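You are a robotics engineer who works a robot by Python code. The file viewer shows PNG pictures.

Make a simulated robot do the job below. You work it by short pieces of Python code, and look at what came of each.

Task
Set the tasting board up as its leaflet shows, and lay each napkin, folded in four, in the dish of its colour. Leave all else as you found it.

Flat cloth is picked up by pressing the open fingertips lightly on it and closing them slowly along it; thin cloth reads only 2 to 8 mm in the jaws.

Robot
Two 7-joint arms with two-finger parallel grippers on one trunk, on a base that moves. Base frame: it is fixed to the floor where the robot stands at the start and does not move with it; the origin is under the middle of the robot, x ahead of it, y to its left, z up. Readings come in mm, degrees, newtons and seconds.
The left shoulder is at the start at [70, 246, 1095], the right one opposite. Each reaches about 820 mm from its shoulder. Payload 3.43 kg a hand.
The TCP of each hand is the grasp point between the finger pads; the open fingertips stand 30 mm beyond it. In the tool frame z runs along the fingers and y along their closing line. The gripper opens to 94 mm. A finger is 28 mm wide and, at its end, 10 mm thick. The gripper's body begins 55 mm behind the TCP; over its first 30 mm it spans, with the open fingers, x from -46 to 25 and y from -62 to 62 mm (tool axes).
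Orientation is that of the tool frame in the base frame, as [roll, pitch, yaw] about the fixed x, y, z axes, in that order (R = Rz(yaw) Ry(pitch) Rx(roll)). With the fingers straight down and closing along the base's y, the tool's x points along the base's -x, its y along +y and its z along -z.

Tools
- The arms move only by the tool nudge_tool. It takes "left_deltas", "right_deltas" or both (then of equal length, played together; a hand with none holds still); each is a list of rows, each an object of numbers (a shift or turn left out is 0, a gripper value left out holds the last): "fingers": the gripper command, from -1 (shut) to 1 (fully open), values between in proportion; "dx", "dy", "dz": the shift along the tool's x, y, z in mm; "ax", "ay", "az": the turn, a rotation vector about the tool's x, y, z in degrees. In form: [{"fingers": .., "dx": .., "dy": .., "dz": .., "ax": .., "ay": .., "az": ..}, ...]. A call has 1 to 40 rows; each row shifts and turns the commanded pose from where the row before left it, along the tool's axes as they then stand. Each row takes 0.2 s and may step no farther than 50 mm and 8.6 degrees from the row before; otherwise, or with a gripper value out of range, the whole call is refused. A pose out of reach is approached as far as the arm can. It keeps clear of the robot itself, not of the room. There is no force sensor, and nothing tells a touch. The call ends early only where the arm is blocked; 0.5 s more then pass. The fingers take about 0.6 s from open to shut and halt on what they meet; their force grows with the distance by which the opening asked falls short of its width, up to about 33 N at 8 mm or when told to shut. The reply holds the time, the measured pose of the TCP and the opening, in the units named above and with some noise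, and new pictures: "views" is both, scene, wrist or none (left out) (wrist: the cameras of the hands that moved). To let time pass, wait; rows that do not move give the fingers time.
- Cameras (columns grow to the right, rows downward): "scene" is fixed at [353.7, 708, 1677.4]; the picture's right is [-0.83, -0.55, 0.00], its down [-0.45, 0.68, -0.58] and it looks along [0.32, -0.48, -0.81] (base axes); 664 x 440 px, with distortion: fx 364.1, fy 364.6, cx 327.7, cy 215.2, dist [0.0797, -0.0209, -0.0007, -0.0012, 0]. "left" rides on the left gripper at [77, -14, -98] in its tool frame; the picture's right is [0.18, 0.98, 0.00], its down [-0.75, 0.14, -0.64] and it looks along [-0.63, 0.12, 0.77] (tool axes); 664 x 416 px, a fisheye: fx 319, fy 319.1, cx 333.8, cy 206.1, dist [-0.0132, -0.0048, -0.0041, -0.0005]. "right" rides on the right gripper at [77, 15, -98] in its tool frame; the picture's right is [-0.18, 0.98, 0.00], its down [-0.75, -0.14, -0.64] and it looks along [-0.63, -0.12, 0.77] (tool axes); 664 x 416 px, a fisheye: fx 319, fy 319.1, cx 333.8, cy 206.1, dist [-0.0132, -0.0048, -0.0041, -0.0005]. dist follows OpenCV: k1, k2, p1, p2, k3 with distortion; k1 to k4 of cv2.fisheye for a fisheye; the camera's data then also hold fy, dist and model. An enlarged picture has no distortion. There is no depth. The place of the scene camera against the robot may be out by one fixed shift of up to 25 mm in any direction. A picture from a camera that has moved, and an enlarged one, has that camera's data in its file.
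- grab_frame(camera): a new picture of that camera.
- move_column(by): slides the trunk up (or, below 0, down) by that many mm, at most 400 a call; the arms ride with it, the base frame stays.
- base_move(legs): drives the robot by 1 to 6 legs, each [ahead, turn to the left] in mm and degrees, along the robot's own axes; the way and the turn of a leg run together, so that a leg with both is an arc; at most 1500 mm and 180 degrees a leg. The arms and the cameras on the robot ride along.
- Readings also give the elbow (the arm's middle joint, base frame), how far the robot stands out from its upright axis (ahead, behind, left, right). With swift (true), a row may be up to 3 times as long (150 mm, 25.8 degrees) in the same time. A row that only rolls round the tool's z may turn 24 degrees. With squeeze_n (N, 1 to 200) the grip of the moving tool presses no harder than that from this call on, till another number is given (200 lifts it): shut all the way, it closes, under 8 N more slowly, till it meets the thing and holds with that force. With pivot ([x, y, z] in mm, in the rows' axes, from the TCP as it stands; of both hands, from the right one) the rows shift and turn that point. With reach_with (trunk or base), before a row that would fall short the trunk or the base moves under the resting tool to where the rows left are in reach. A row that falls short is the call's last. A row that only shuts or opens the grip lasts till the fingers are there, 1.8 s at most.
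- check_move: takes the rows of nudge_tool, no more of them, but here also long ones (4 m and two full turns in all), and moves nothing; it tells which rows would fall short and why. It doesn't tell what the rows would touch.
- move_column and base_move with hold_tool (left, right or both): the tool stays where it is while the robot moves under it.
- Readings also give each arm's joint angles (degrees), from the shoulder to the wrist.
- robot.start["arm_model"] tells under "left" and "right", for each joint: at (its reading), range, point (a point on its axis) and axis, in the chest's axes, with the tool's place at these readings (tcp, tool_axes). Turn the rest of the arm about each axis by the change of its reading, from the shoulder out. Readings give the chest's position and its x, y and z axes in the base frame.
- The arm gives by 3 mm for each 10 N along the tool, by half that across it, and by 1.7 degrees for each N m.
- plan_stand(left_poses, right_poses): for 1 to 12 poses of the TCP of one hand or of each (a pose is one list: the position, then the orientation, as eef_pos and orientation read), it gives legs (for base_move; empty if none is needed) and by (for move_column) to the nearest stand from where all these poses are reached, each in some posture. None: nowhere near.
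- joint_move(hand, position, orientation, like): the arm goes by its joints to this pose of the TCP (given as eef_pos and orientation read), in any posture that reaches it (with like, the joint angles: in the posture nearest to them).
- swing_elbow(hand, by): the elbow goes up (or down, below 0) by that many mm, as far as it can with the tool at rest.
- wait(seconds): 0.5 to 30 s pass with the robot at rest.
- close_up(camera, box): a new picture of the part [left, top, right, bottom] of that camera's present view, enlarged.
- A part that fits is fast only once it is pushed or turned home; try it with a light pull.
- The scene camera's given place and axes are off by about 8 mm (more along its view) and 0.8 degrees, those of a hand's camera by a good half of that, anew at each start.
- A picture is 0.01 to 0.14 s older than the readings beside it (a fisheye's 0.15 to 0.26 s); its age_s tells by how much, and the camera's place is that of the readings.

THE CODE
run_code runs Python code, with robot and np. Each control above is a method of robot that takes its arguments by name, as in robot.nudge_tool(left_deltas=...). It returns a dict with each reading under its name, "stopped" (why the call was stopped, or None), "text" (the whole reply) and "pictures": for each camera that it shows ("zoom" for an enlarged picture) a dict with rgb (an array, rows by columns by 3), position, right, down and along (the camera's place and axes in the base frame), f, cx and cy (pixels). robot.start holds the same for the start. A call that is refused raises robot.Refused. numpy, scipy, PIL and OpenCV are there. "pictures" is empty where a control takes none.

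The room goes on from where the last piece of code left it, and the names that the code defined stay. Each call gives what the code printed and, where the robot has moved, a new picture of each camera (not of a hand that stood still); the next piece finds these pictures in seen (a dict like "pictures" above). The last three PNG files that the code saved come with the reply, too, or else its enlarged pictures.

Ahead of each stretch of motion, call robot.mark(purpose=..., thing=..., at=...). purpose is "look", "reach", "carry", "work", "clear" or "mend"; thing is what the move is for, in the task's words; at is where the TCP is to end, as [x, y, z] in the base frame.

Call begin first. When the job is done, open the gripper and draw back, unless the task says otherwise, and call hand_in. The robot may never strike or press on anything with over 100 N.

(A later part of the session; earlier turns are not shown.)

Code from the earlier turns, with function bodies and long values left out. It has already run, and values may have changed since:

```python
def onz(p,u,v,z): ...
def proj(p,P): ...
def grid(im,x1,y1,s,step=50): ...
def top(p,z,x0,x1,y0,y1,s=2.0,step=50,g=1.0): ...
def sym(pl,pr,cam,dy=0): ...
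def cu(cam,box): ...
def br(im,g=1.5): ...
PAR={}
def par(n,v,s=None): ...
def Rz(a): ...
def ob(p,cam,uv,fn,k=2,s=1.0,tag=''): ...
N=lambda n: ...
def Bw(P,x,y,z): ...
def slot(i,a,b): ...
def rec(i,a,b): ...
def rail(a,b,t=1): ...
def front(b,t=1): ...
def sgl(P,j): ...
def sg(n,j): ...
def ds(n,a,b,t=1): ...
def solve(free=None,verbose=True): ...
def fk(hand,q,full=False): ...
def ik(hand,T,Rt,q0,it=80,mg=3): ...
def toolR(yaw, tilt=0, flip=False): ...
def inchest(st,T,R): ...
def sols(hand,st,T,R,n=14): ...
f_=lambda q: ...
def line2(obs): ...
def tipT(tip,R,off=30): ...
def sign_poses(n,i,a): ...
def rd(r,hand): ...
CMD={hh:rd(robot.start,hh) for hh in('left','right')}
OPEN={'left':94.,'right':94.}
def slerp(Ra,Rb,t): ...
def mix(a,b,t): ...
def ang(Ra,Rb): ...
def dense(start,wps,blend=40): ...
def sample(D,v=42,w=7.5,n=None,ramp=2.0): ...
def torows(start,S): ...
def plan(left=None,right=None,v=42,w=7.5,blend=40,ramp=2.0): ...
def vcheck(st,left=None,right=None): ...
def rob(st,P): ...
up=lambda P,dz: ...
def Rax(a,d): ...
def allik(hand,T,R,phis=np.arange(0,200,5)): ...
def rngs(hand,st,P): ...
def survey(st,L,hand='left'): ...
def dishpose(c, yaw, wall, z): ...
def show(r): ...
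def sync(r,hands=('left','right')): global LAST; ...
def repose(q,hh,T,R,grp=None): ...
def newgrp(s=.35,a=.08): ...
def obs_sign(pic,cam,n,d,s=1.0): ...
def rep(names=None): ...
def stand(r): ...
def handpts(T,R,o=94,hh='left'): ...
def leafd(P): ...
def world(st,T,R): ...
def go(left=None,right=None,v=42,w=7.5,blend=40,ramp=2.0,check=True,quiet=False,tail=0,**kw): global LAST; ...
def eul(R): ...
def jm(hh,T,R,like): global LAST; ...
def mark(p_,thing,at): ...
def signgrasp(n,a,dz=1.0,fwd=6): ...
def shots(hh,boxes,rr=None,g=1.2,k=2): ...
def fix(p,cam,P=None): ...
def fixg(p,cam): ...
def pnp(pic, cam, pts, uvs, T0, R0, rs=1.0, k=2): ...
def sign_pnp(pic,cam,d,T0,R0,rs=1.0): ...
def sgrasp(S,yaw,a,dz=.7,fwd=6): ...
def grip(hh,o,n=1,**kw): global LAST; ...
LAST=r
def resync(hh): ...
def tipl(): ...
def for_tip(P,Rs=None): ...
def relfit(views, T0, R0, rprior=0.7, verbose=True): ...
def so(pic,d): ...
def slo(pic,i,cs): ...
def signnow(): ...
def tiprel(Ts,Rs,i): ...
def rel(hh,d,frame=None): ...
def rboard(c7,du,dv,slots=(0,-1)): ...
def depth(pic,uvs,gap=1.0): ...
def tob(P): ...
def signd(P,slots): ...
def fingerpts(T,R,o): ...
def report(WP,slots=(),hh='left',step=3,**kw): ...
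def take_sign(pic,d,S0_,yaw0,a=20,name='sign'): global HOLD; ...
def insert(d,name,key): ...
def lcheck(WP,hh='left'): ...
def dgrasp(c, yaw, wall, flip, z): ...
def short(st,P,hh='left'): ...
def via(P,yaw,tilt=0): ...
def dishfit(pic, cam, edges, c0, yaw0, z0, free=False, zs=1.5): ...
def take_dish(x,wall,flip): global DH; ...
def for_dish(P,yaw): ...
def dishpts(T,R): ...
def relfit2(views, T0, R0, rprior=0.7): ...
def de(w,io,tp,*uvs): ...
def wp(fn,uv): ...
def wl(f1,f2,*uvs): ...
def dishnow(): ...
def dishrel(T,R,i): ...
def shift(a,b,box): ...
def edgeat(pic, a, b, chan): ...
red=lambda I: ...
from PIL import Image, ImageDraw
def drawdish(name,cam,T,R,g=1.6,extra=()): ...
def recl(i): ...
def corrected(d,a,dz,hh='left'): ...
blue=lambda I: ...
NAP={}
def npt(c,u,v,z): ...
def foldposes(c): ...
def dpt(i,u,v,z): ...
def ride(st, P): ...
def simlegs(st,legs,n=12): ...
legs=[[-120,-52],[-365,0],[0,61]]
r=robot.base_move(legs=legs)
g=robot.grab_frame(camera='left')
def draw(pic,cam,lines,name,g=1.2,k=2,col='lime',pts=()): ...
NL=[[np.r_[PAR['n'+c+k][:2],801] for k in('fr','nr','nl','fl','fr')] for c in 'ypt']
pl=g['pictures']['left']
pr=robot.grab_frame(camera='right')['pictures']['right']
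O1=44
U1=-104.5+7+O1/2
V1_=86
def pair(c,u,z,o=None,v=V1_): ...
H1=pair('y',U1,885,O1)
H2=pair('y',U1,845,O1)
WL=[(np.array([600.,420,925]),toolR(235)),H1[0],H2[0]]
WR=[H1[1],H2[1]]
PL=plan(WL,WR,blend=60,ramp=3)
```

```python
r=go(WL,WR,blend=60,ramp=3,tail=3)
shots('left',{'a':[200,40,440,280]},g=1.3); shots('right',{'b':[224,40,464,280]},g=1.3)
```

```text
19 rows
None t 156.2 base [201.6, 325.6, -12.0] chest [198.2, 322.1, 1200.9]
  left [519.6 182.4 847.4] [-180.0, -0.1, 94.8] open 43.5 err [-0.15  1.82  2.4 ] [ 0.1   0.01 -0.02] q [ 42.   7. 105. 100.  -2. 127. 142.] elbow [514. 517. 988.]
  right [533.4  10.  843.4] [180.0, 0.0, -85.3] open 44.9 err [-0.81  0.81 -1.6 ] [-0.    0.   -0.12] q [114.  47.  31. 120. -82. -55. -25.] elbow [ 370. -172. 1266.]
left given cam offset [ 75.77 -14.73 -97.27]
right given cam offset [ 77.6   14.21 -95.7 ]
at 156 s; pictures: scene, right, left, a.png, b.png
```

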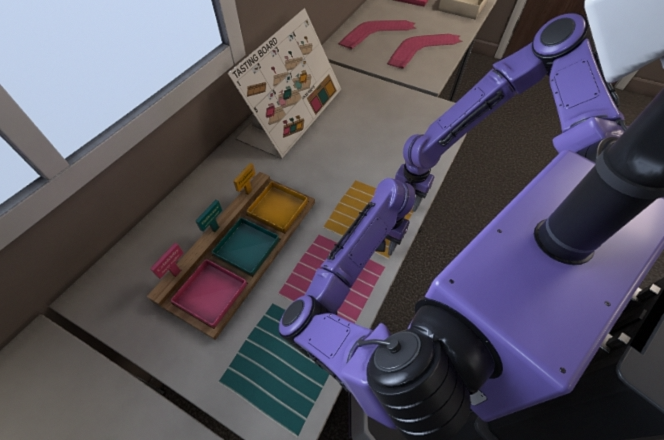

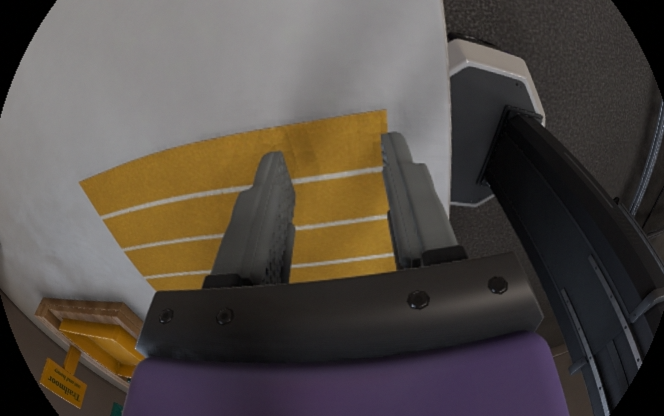

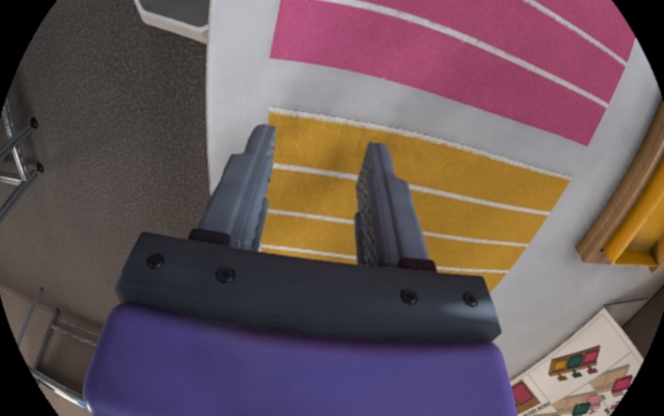

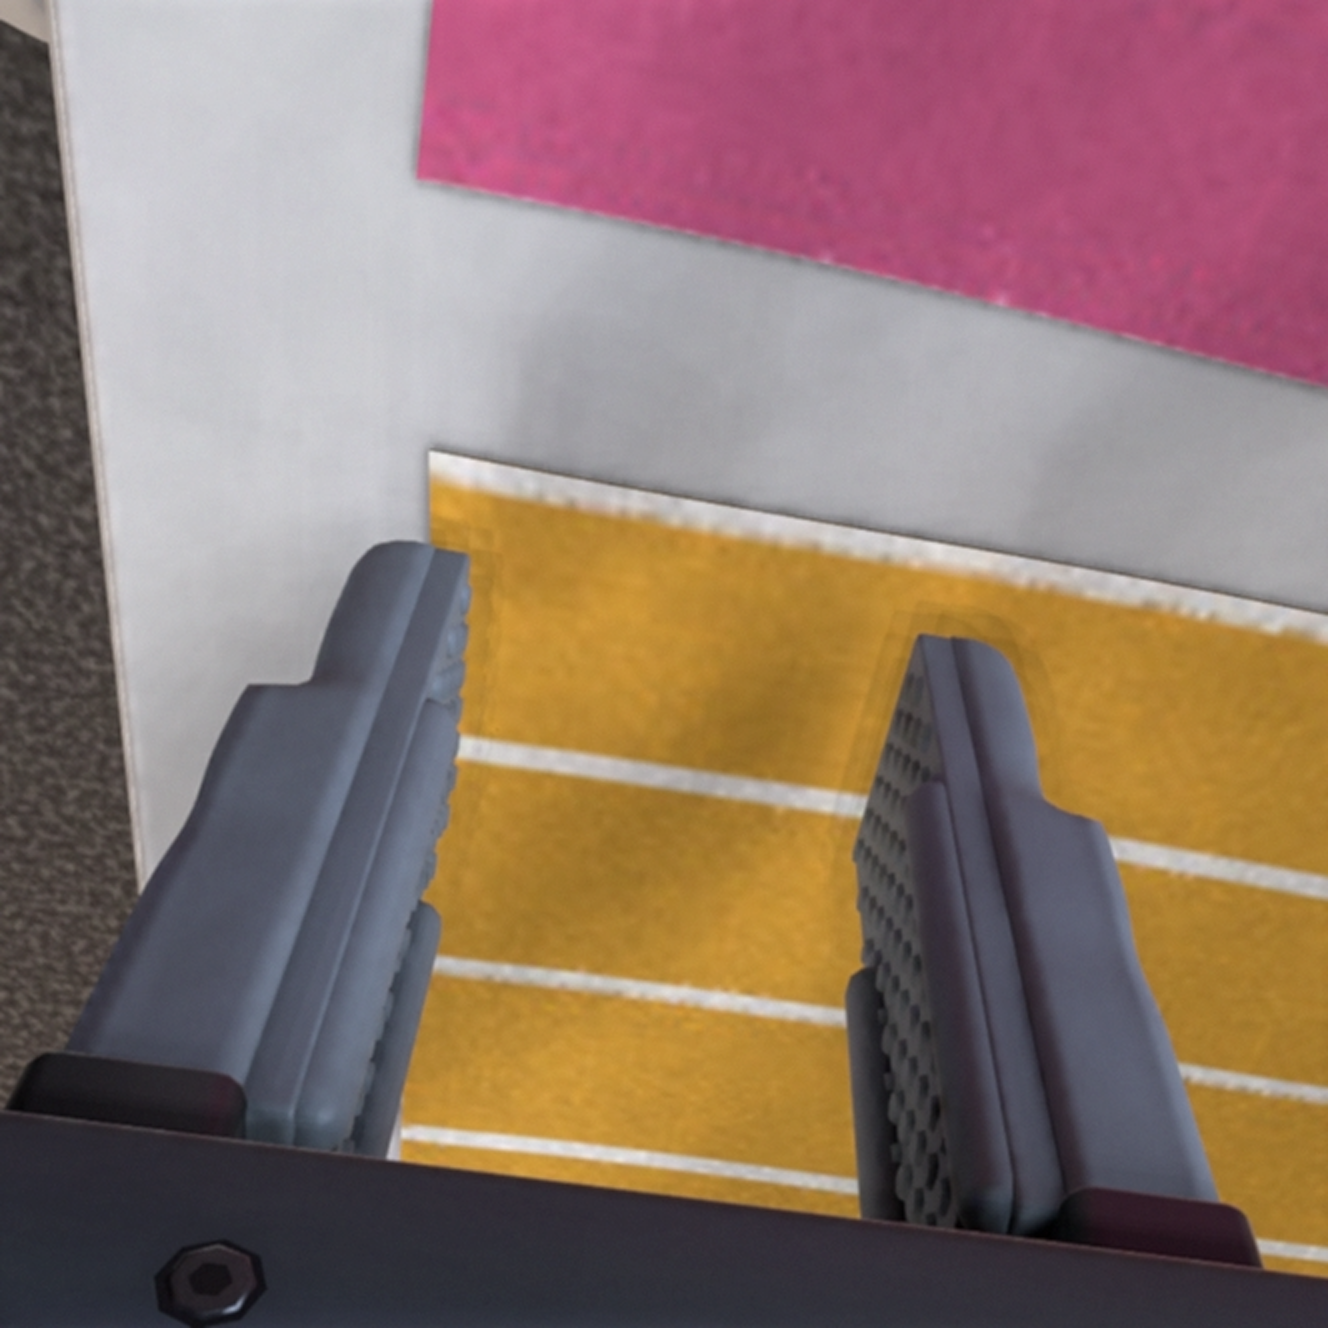

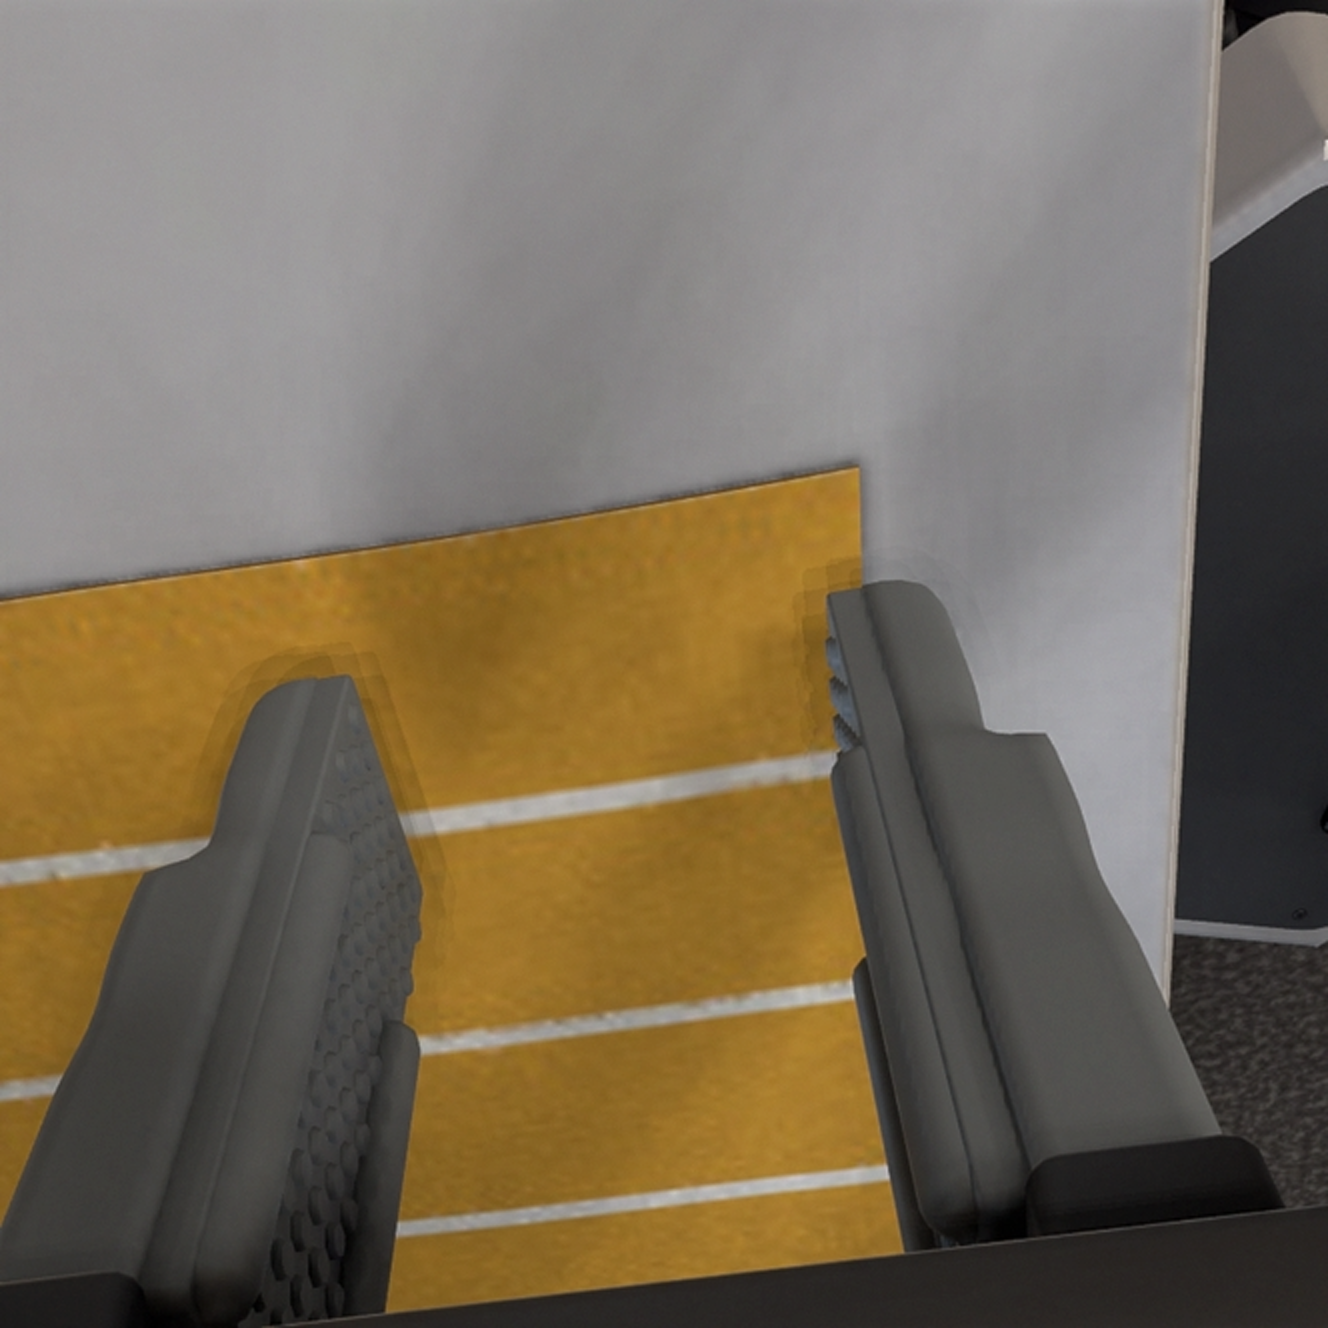

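```python
def err(hh): return rd(LAST,hh)[0]-CMD[hh][0]
def toz(hh,z,d=(0,0)):
    T,R=CMD[hh]; return (np.array([T[0]+d[0],T[1]+d[1],z-err(hh)[2]]),R)
r=go([toz('left',829)],[toz('right',829)],v=5,tail=1)
shots('left',{'a':[200,40,440,280]},g=1.3); shots('right',{'b':[224,40,464,280]},g=1.3)
```

```text
7 rows
None t 158.3 base [201.6, 325.6, -12.0] chest [197.4, 320.6, 1201.8]
  left [519.5 179.3 830.7] [179.9, 0.1, 94.7] open 43.5 err [-0.25 -1.28  4.1 ] [-0.09 -0.11 -0.12] q [ 40.   7. 105.  97.  -2. 124. 142.] elbow [508. 511. 984.]
  right [532.6  10.1 831.6] [180.0, -0.1, -85.3] open 43.8 err [-1.61  0.91  1.  ] [-0.1  -0.01 -0.12] q [111.  47.  32. 119. -84. -54. -25.] elbow [ 374. -174. 1253.]
left given cam offset [ 76.8  -14.67 -97.96]
right given cam offset [ 77.24  13.26 -97.77]
at 158 s; pictures: scene, right, left, a.png, b.png
```

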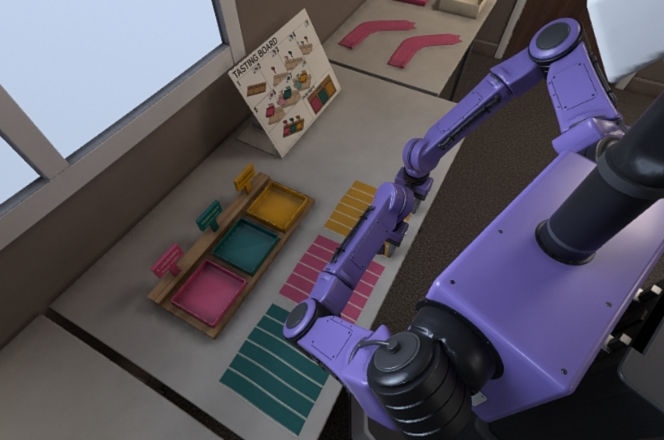

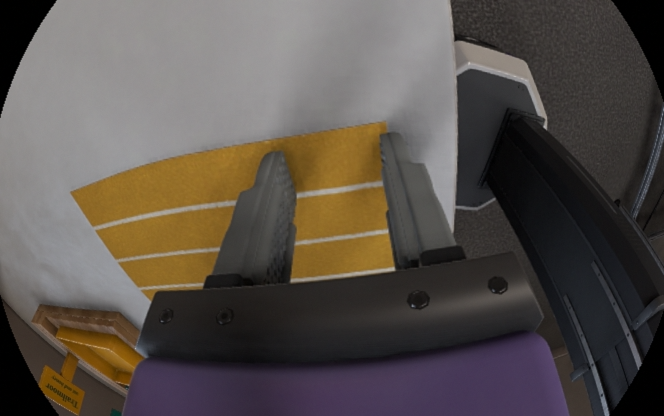

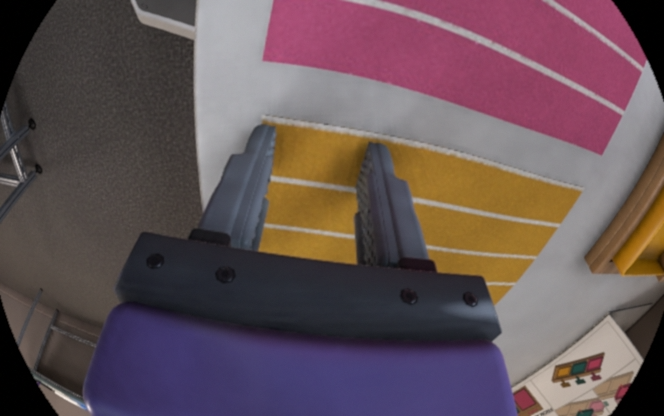

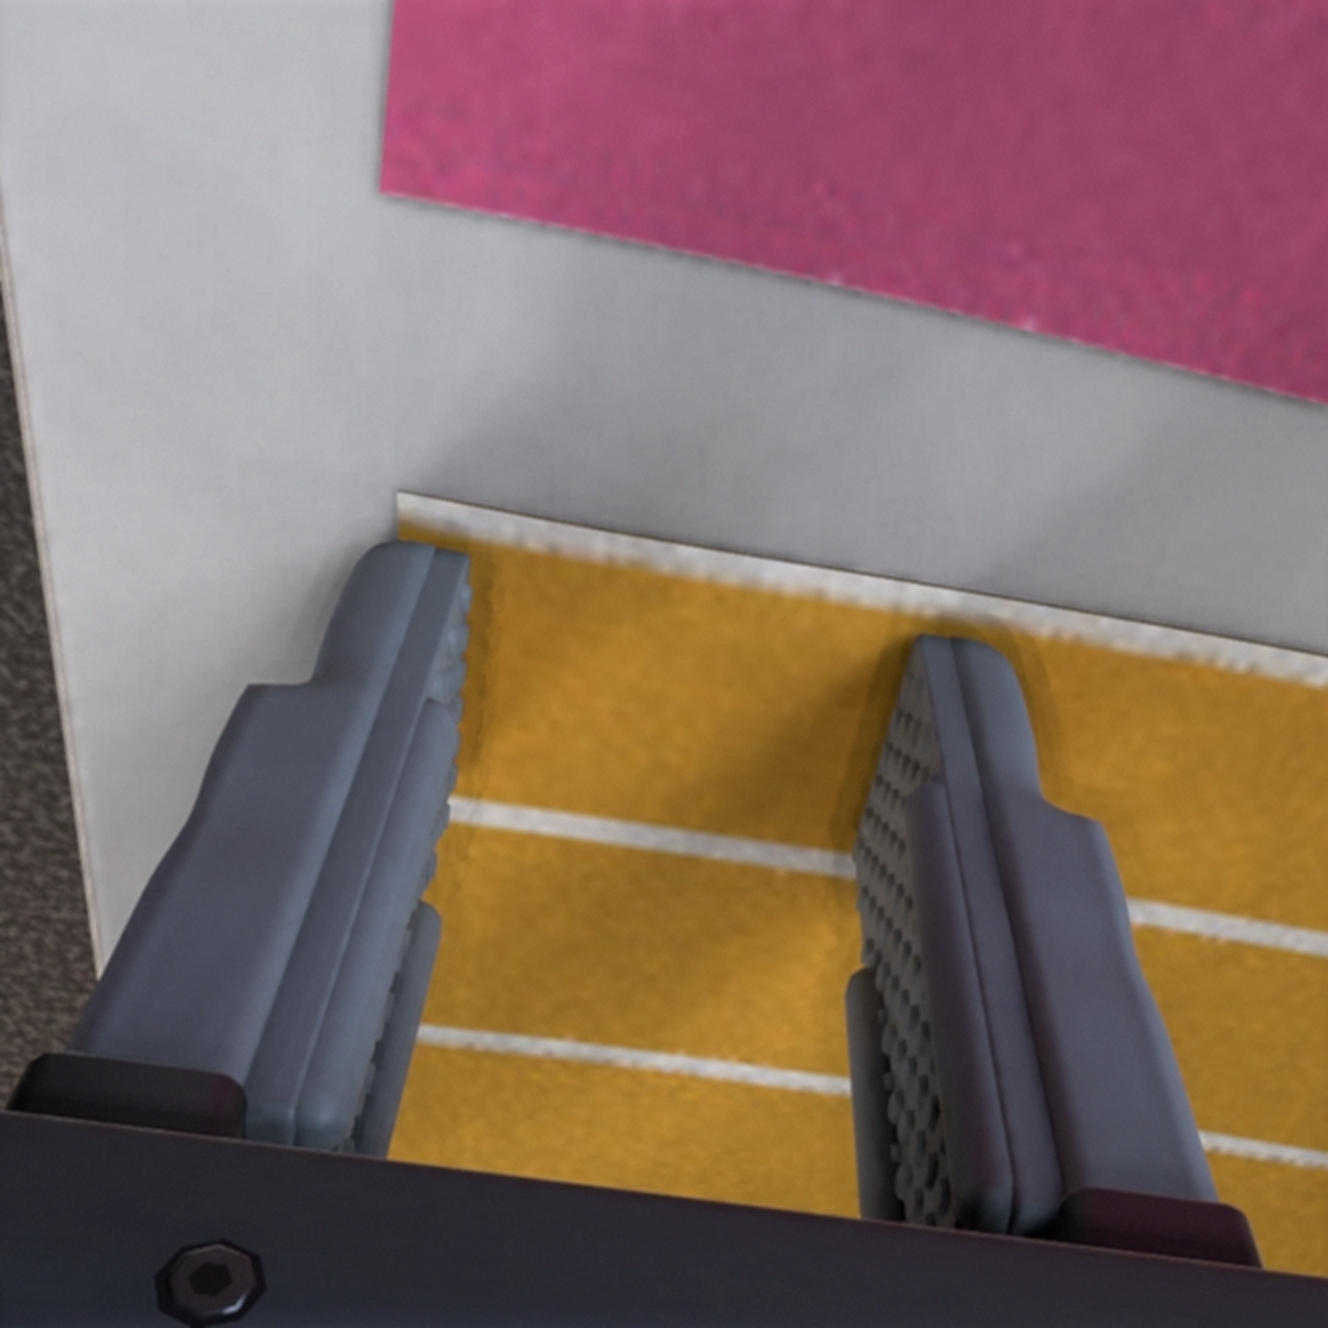

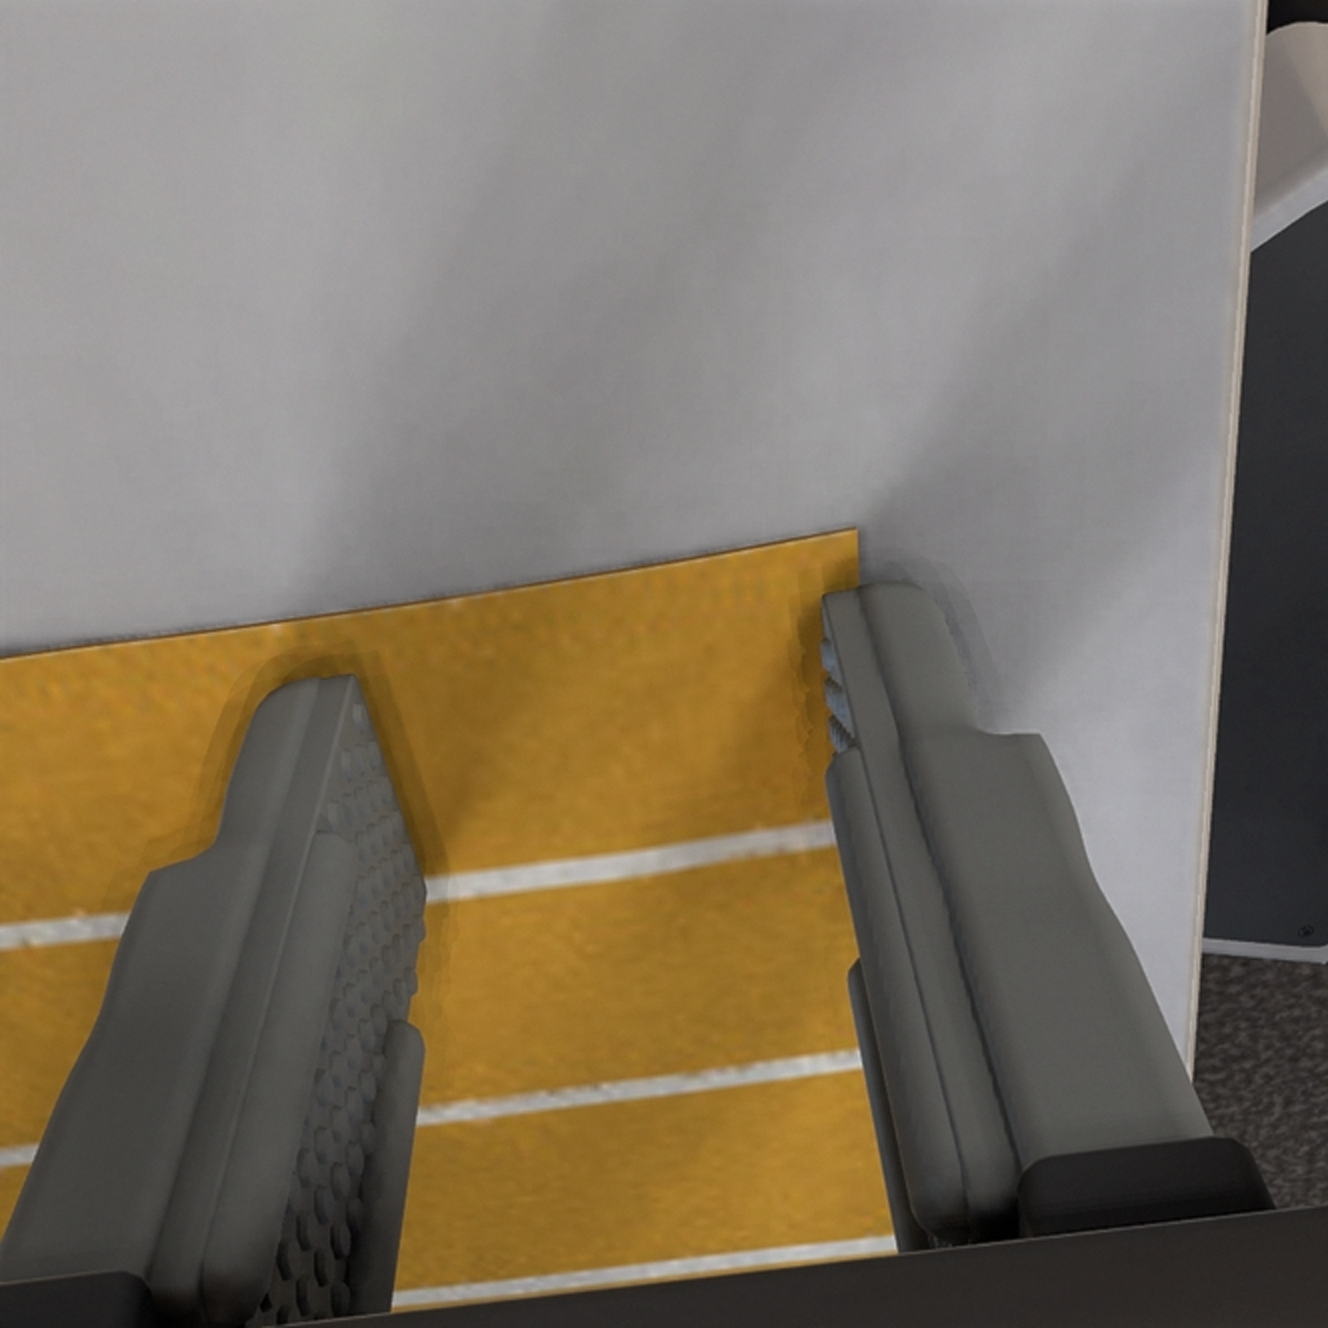

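```python
def grip2(oL=None,oR=None,n=1,**kw):
    global LAST
    rows={}
    for hh,o in(('left',oL),('right',oR)):
        if o is None: continue
        o0=OPEN[hh]; rows[hh+'_deltas']=[dict(fingers=float(np.clip((o0+(o-o0)*(i+1)/n)/47-1,-1,1))) for i in range(n)]; OPEN[hh]=o
    r=robot.nudge_tool(**rows,**kw); LAST=r; show(r); return r
mark('work','yellow napkin',CMD['left'][0])
r=grip2(22,22,n=4)
shots('left',{'a':[200,40,440,280]},g=1.3); shots('right',{'b':[224,40,464,280]},g=1.3)
```

```text
None t 160.8 base [201.6, 325.6, -12.0] chest [197.2, 320.7, 1201.8]
  left [519.  178.9 830.7] [179.8, 0.3, 94.7] open 22.1 err [-0.75 -1.68  4.1 ] [-0.28 -0.22 -0.12] q [ 40.   7. 105.  97.  -2. 124. 143.] elbow [508. 511. 984.]
  right [532.7  10.1 831.6] [180.0, -0.2, -85.1] open 21.3 err [-1.51  0.91  1.  ] [-0.2  -0.02  0.08] q [111.  47.  32. 119. -84. -54. -25.] elbow [ 373. -172. 1254.]
left given cam offset [ 77.16 -13.14 -97.45]
right given cam offset [ 77.26  13.62 -97.73]
at 161 s; pictures: scene, right, left, a.png, b.png
```

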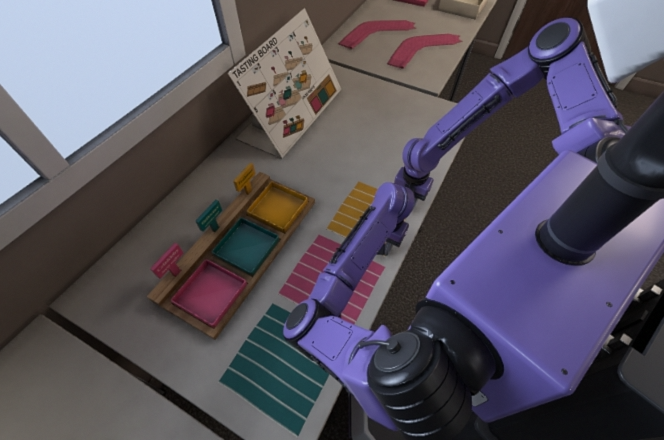

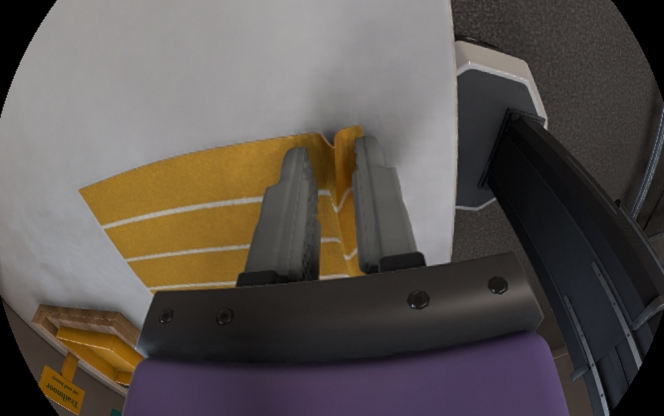

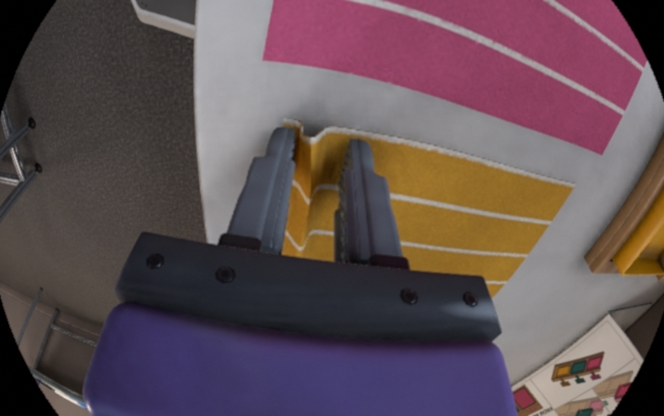

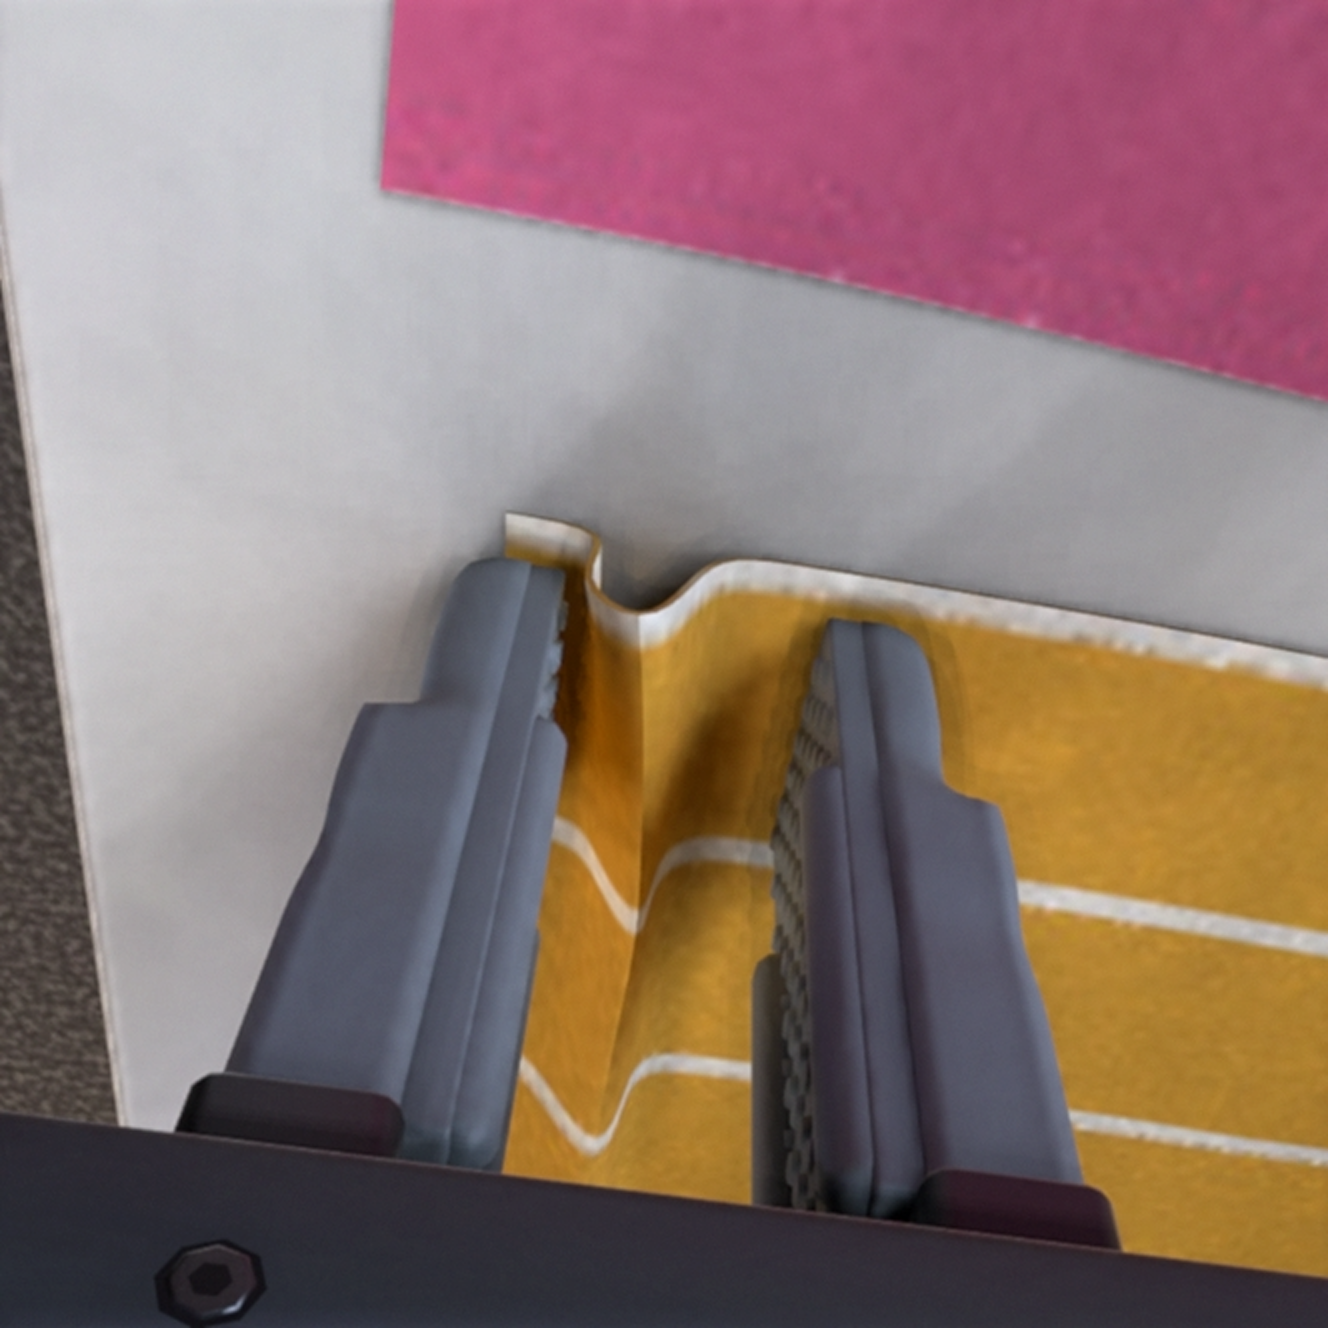

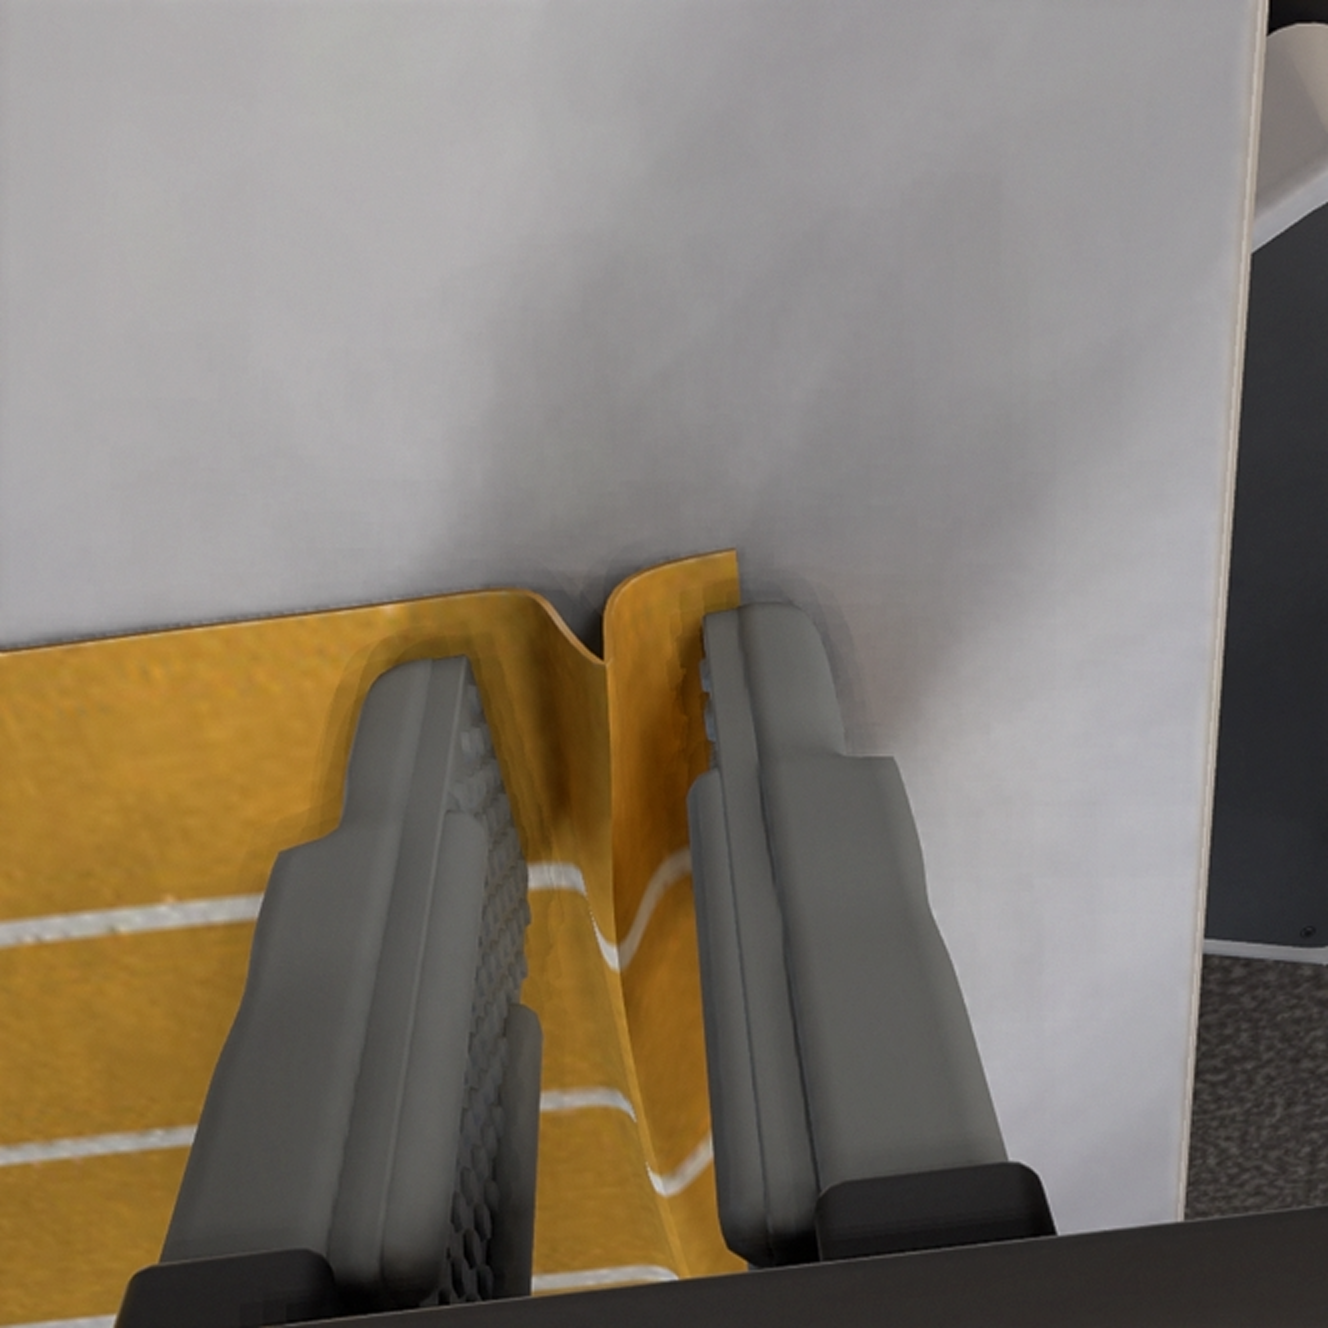

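```python
r=grip2(0,0,n=4)
shots('left',{'a':[200,40,440,280]},g=1.3); shots('right',{'b':[224,40,464,280]},g=1.3)
```

```text
None t 162.6 base [201.6, 325.6, -12.0] chest [197.2, 320.5, 1201.8]
  left [519.  178.8 830.7] [179.9, 0.3, 94.9] open 2.0 err [-0.75 -1.78  4.1 ] [-0.29 -0.13  0.08] q [ 40.   7. 105.  97.  -2. 124. 143.] elbow [505. 512. 984.]
  right [532.4  10.  831.6] [-179.6, -0.1, -85.2] open 2.0 err [-1.81  0.81  1.  ] [-0.07 -0.41 -0.02] q [111.  47.  32. 119. -84. -54. -25.] elbow [ 374. -172. 1253.]
left given cam offset [ 77.73 -15.7  -97.64]
right given cam offset [ 78.16  13.5  -96.46]
at 163 s; pictures: scene, right, left, a.png, b.png
```

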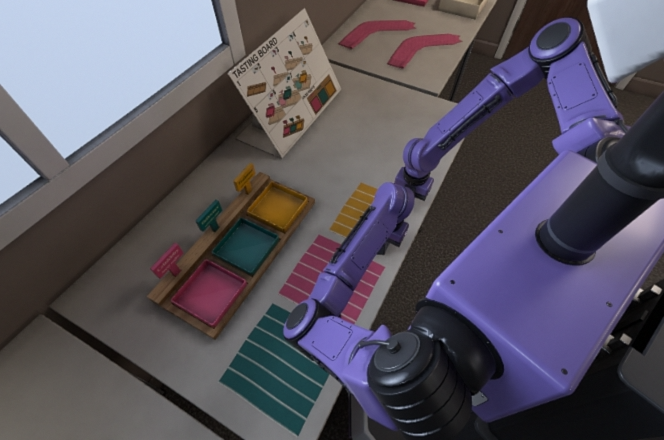

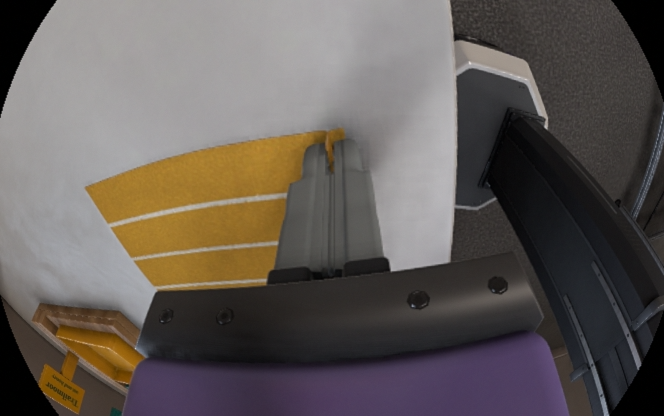

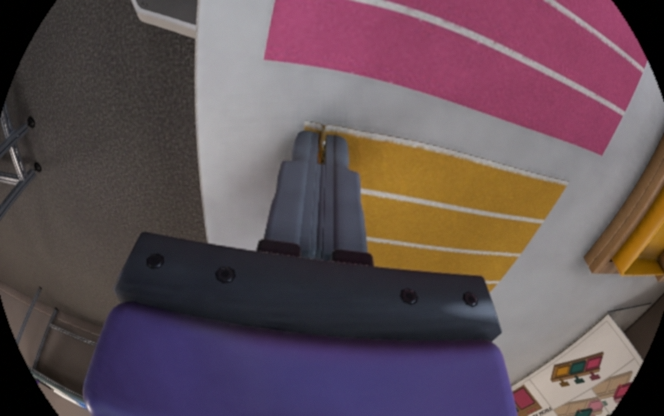

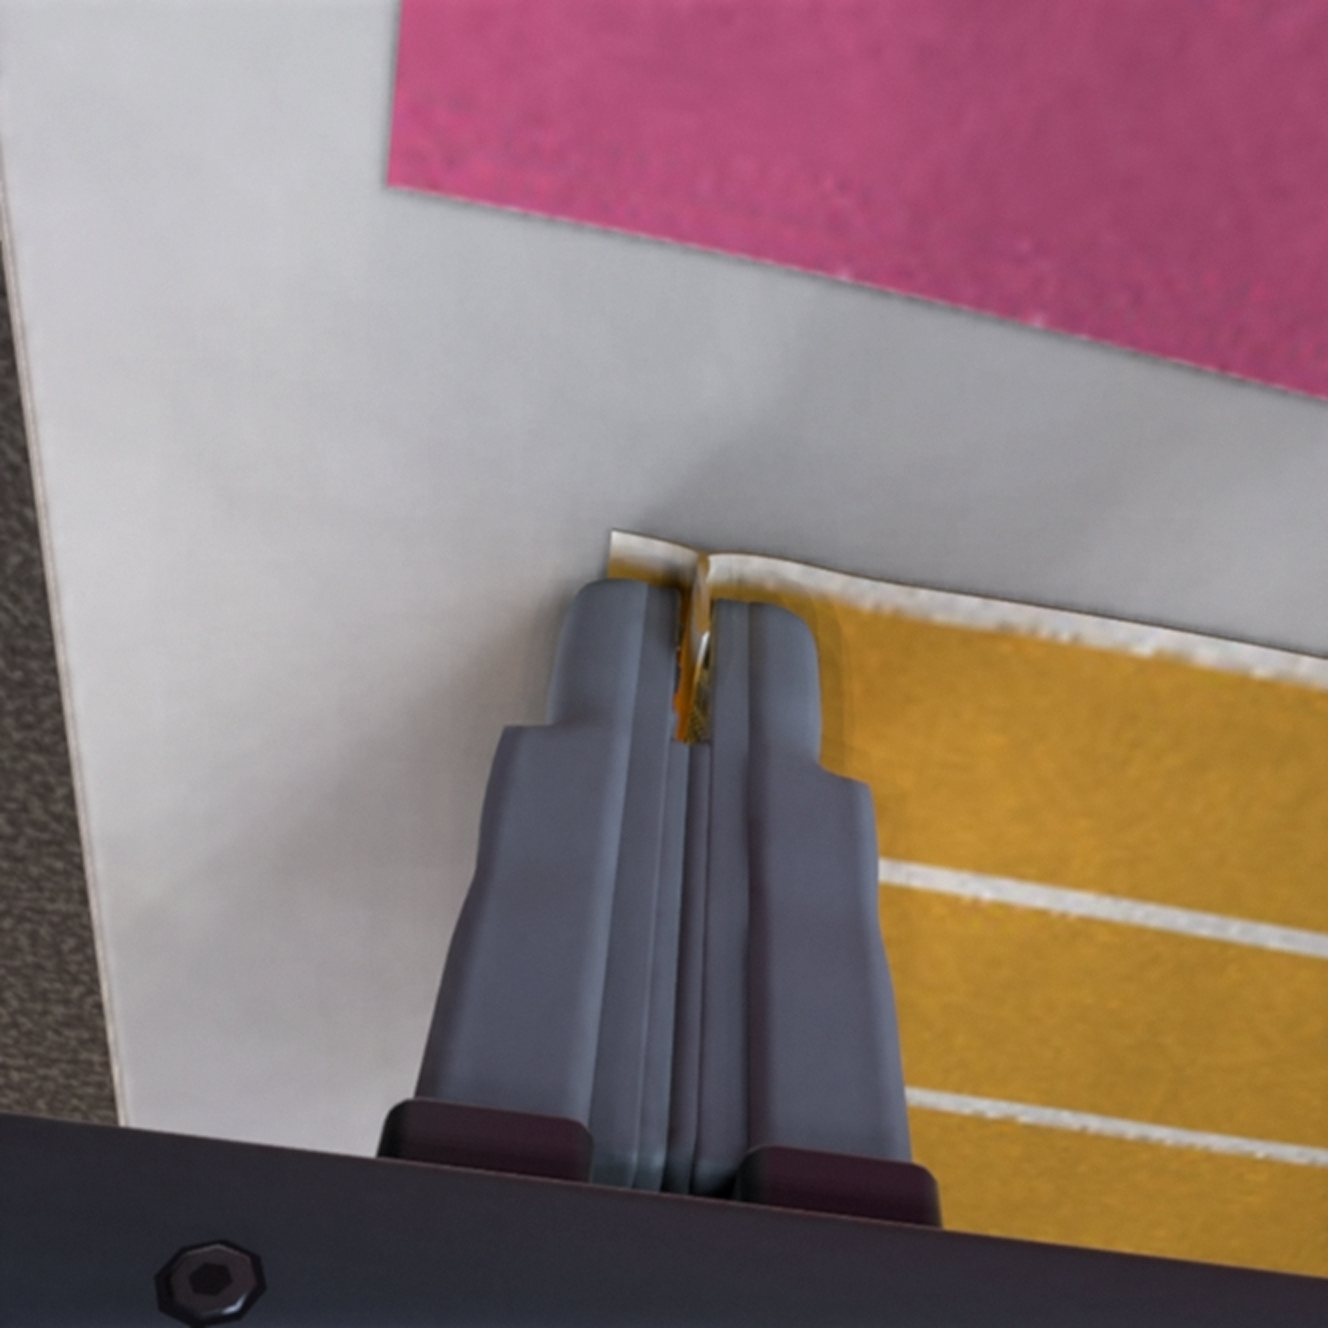

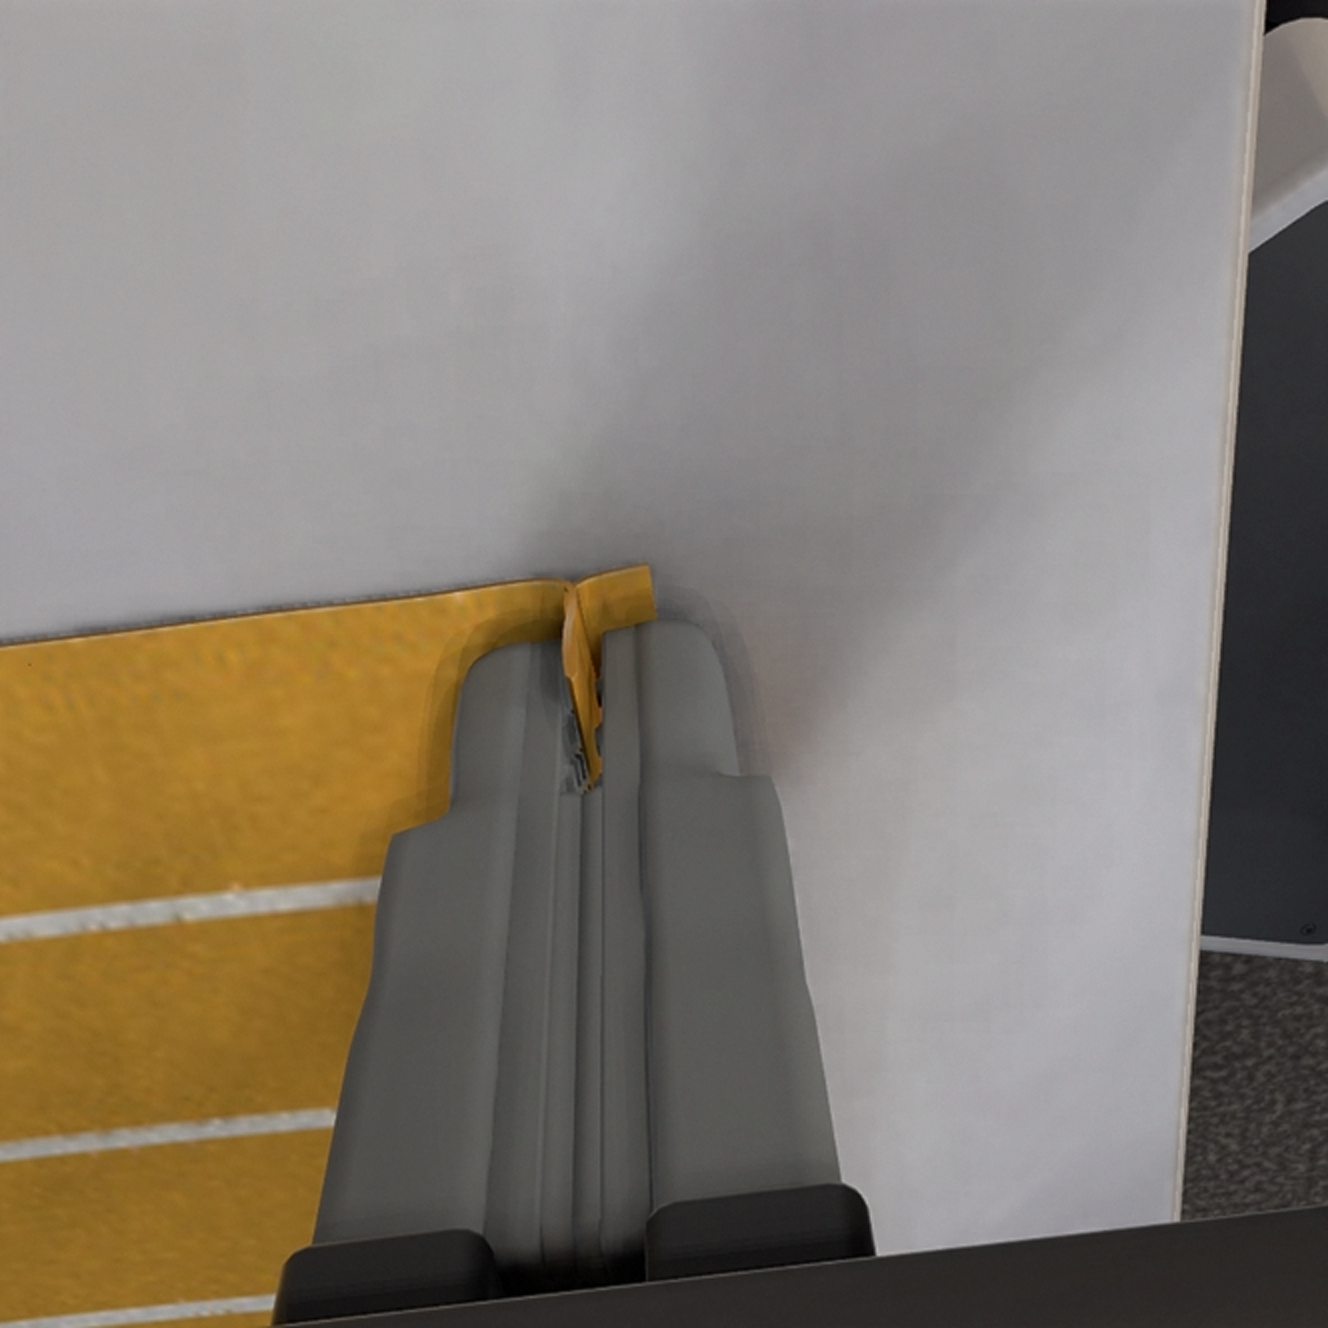

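```python
def nloc(c,P): C,yaw=NAP[c]; return Rz(-yaw)@(np.array(P)-np.r_[C,0])
def raw(hh):
    return fix(repose(robot.grab_frame(camera=hh)['pictures'][hh],hh,*rd(LAST,hh),newgrp()),hh)
def pix(c,hh,uvs,z=801.,p=None):
    p=p or raw(hh); return np.array([nloc(c,onz(p,u,v,z)) for u,v in uvs])
print(pix('y','left',[(567,183)]),pix('y','right',[(85,188)]))
print(nloc('y',rd(LAST,'left')[0]),nloc('y',rd(LAST,'right')[0]))
def both(du,dz,dv=0,c='y'):
    F=Rz(NAP[c][1]); return (G0['left'][0]+F@[du,dv,dz],G0['left'][1]),(G0['right'][0]+F@[du,dv,dz],G0['right'][1])
G0={hh:(CMD[hh][0]+[0,0,2],CMD[hh][1]) for hh in CMD}
W=[both(3,25),both(22,52),both(52,64)]
r=go([w[0] for w in W],[w[1] for w in W],v=16,blend=20,tail=2)
shots('left',{'a':[200,40,580,300]},g=1.3); shots('right',{'b':[84,40,464,300]},g=1.3)
```

```text
[[ 79.51 102.37 801.  ]] [[  84.52 -104.56  801.  ]]
[-76.4   84.29 830.7 ] [-77.24 -85.04 831.6 ]
10 rows
None t 164.7 base [201.6, 325.6, -12.0] chest [196.7, 321.9, 1202.3]
  left [572.2 183.4 893.5] [180.0, 0.2, 95.0] open 2.0 err [ 0.63 -1.55  0.9 ] [-0.2  -0.02  0.18] q [ 50.   8. 109.  97.   3. 130. 137.] elbow [ 543.  512. 1022.]
  right [584.1  15.  898. ] [-179.7, 0.2, -85.2] open 2.0 err [-1.93  1.44  1.4 ] [ 0.22 -0.28 -0.02] q [118.  44.  37. 114. -66. -62. -32.] elbow [ 374. -160. 1283.]
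left given cam offset [ 76.83 -18.04 -97.57]
right given cam offset [ 77.41  12.95 -96.74]
at 165 s; pictures: scene, right, left, a.png, b.png
```

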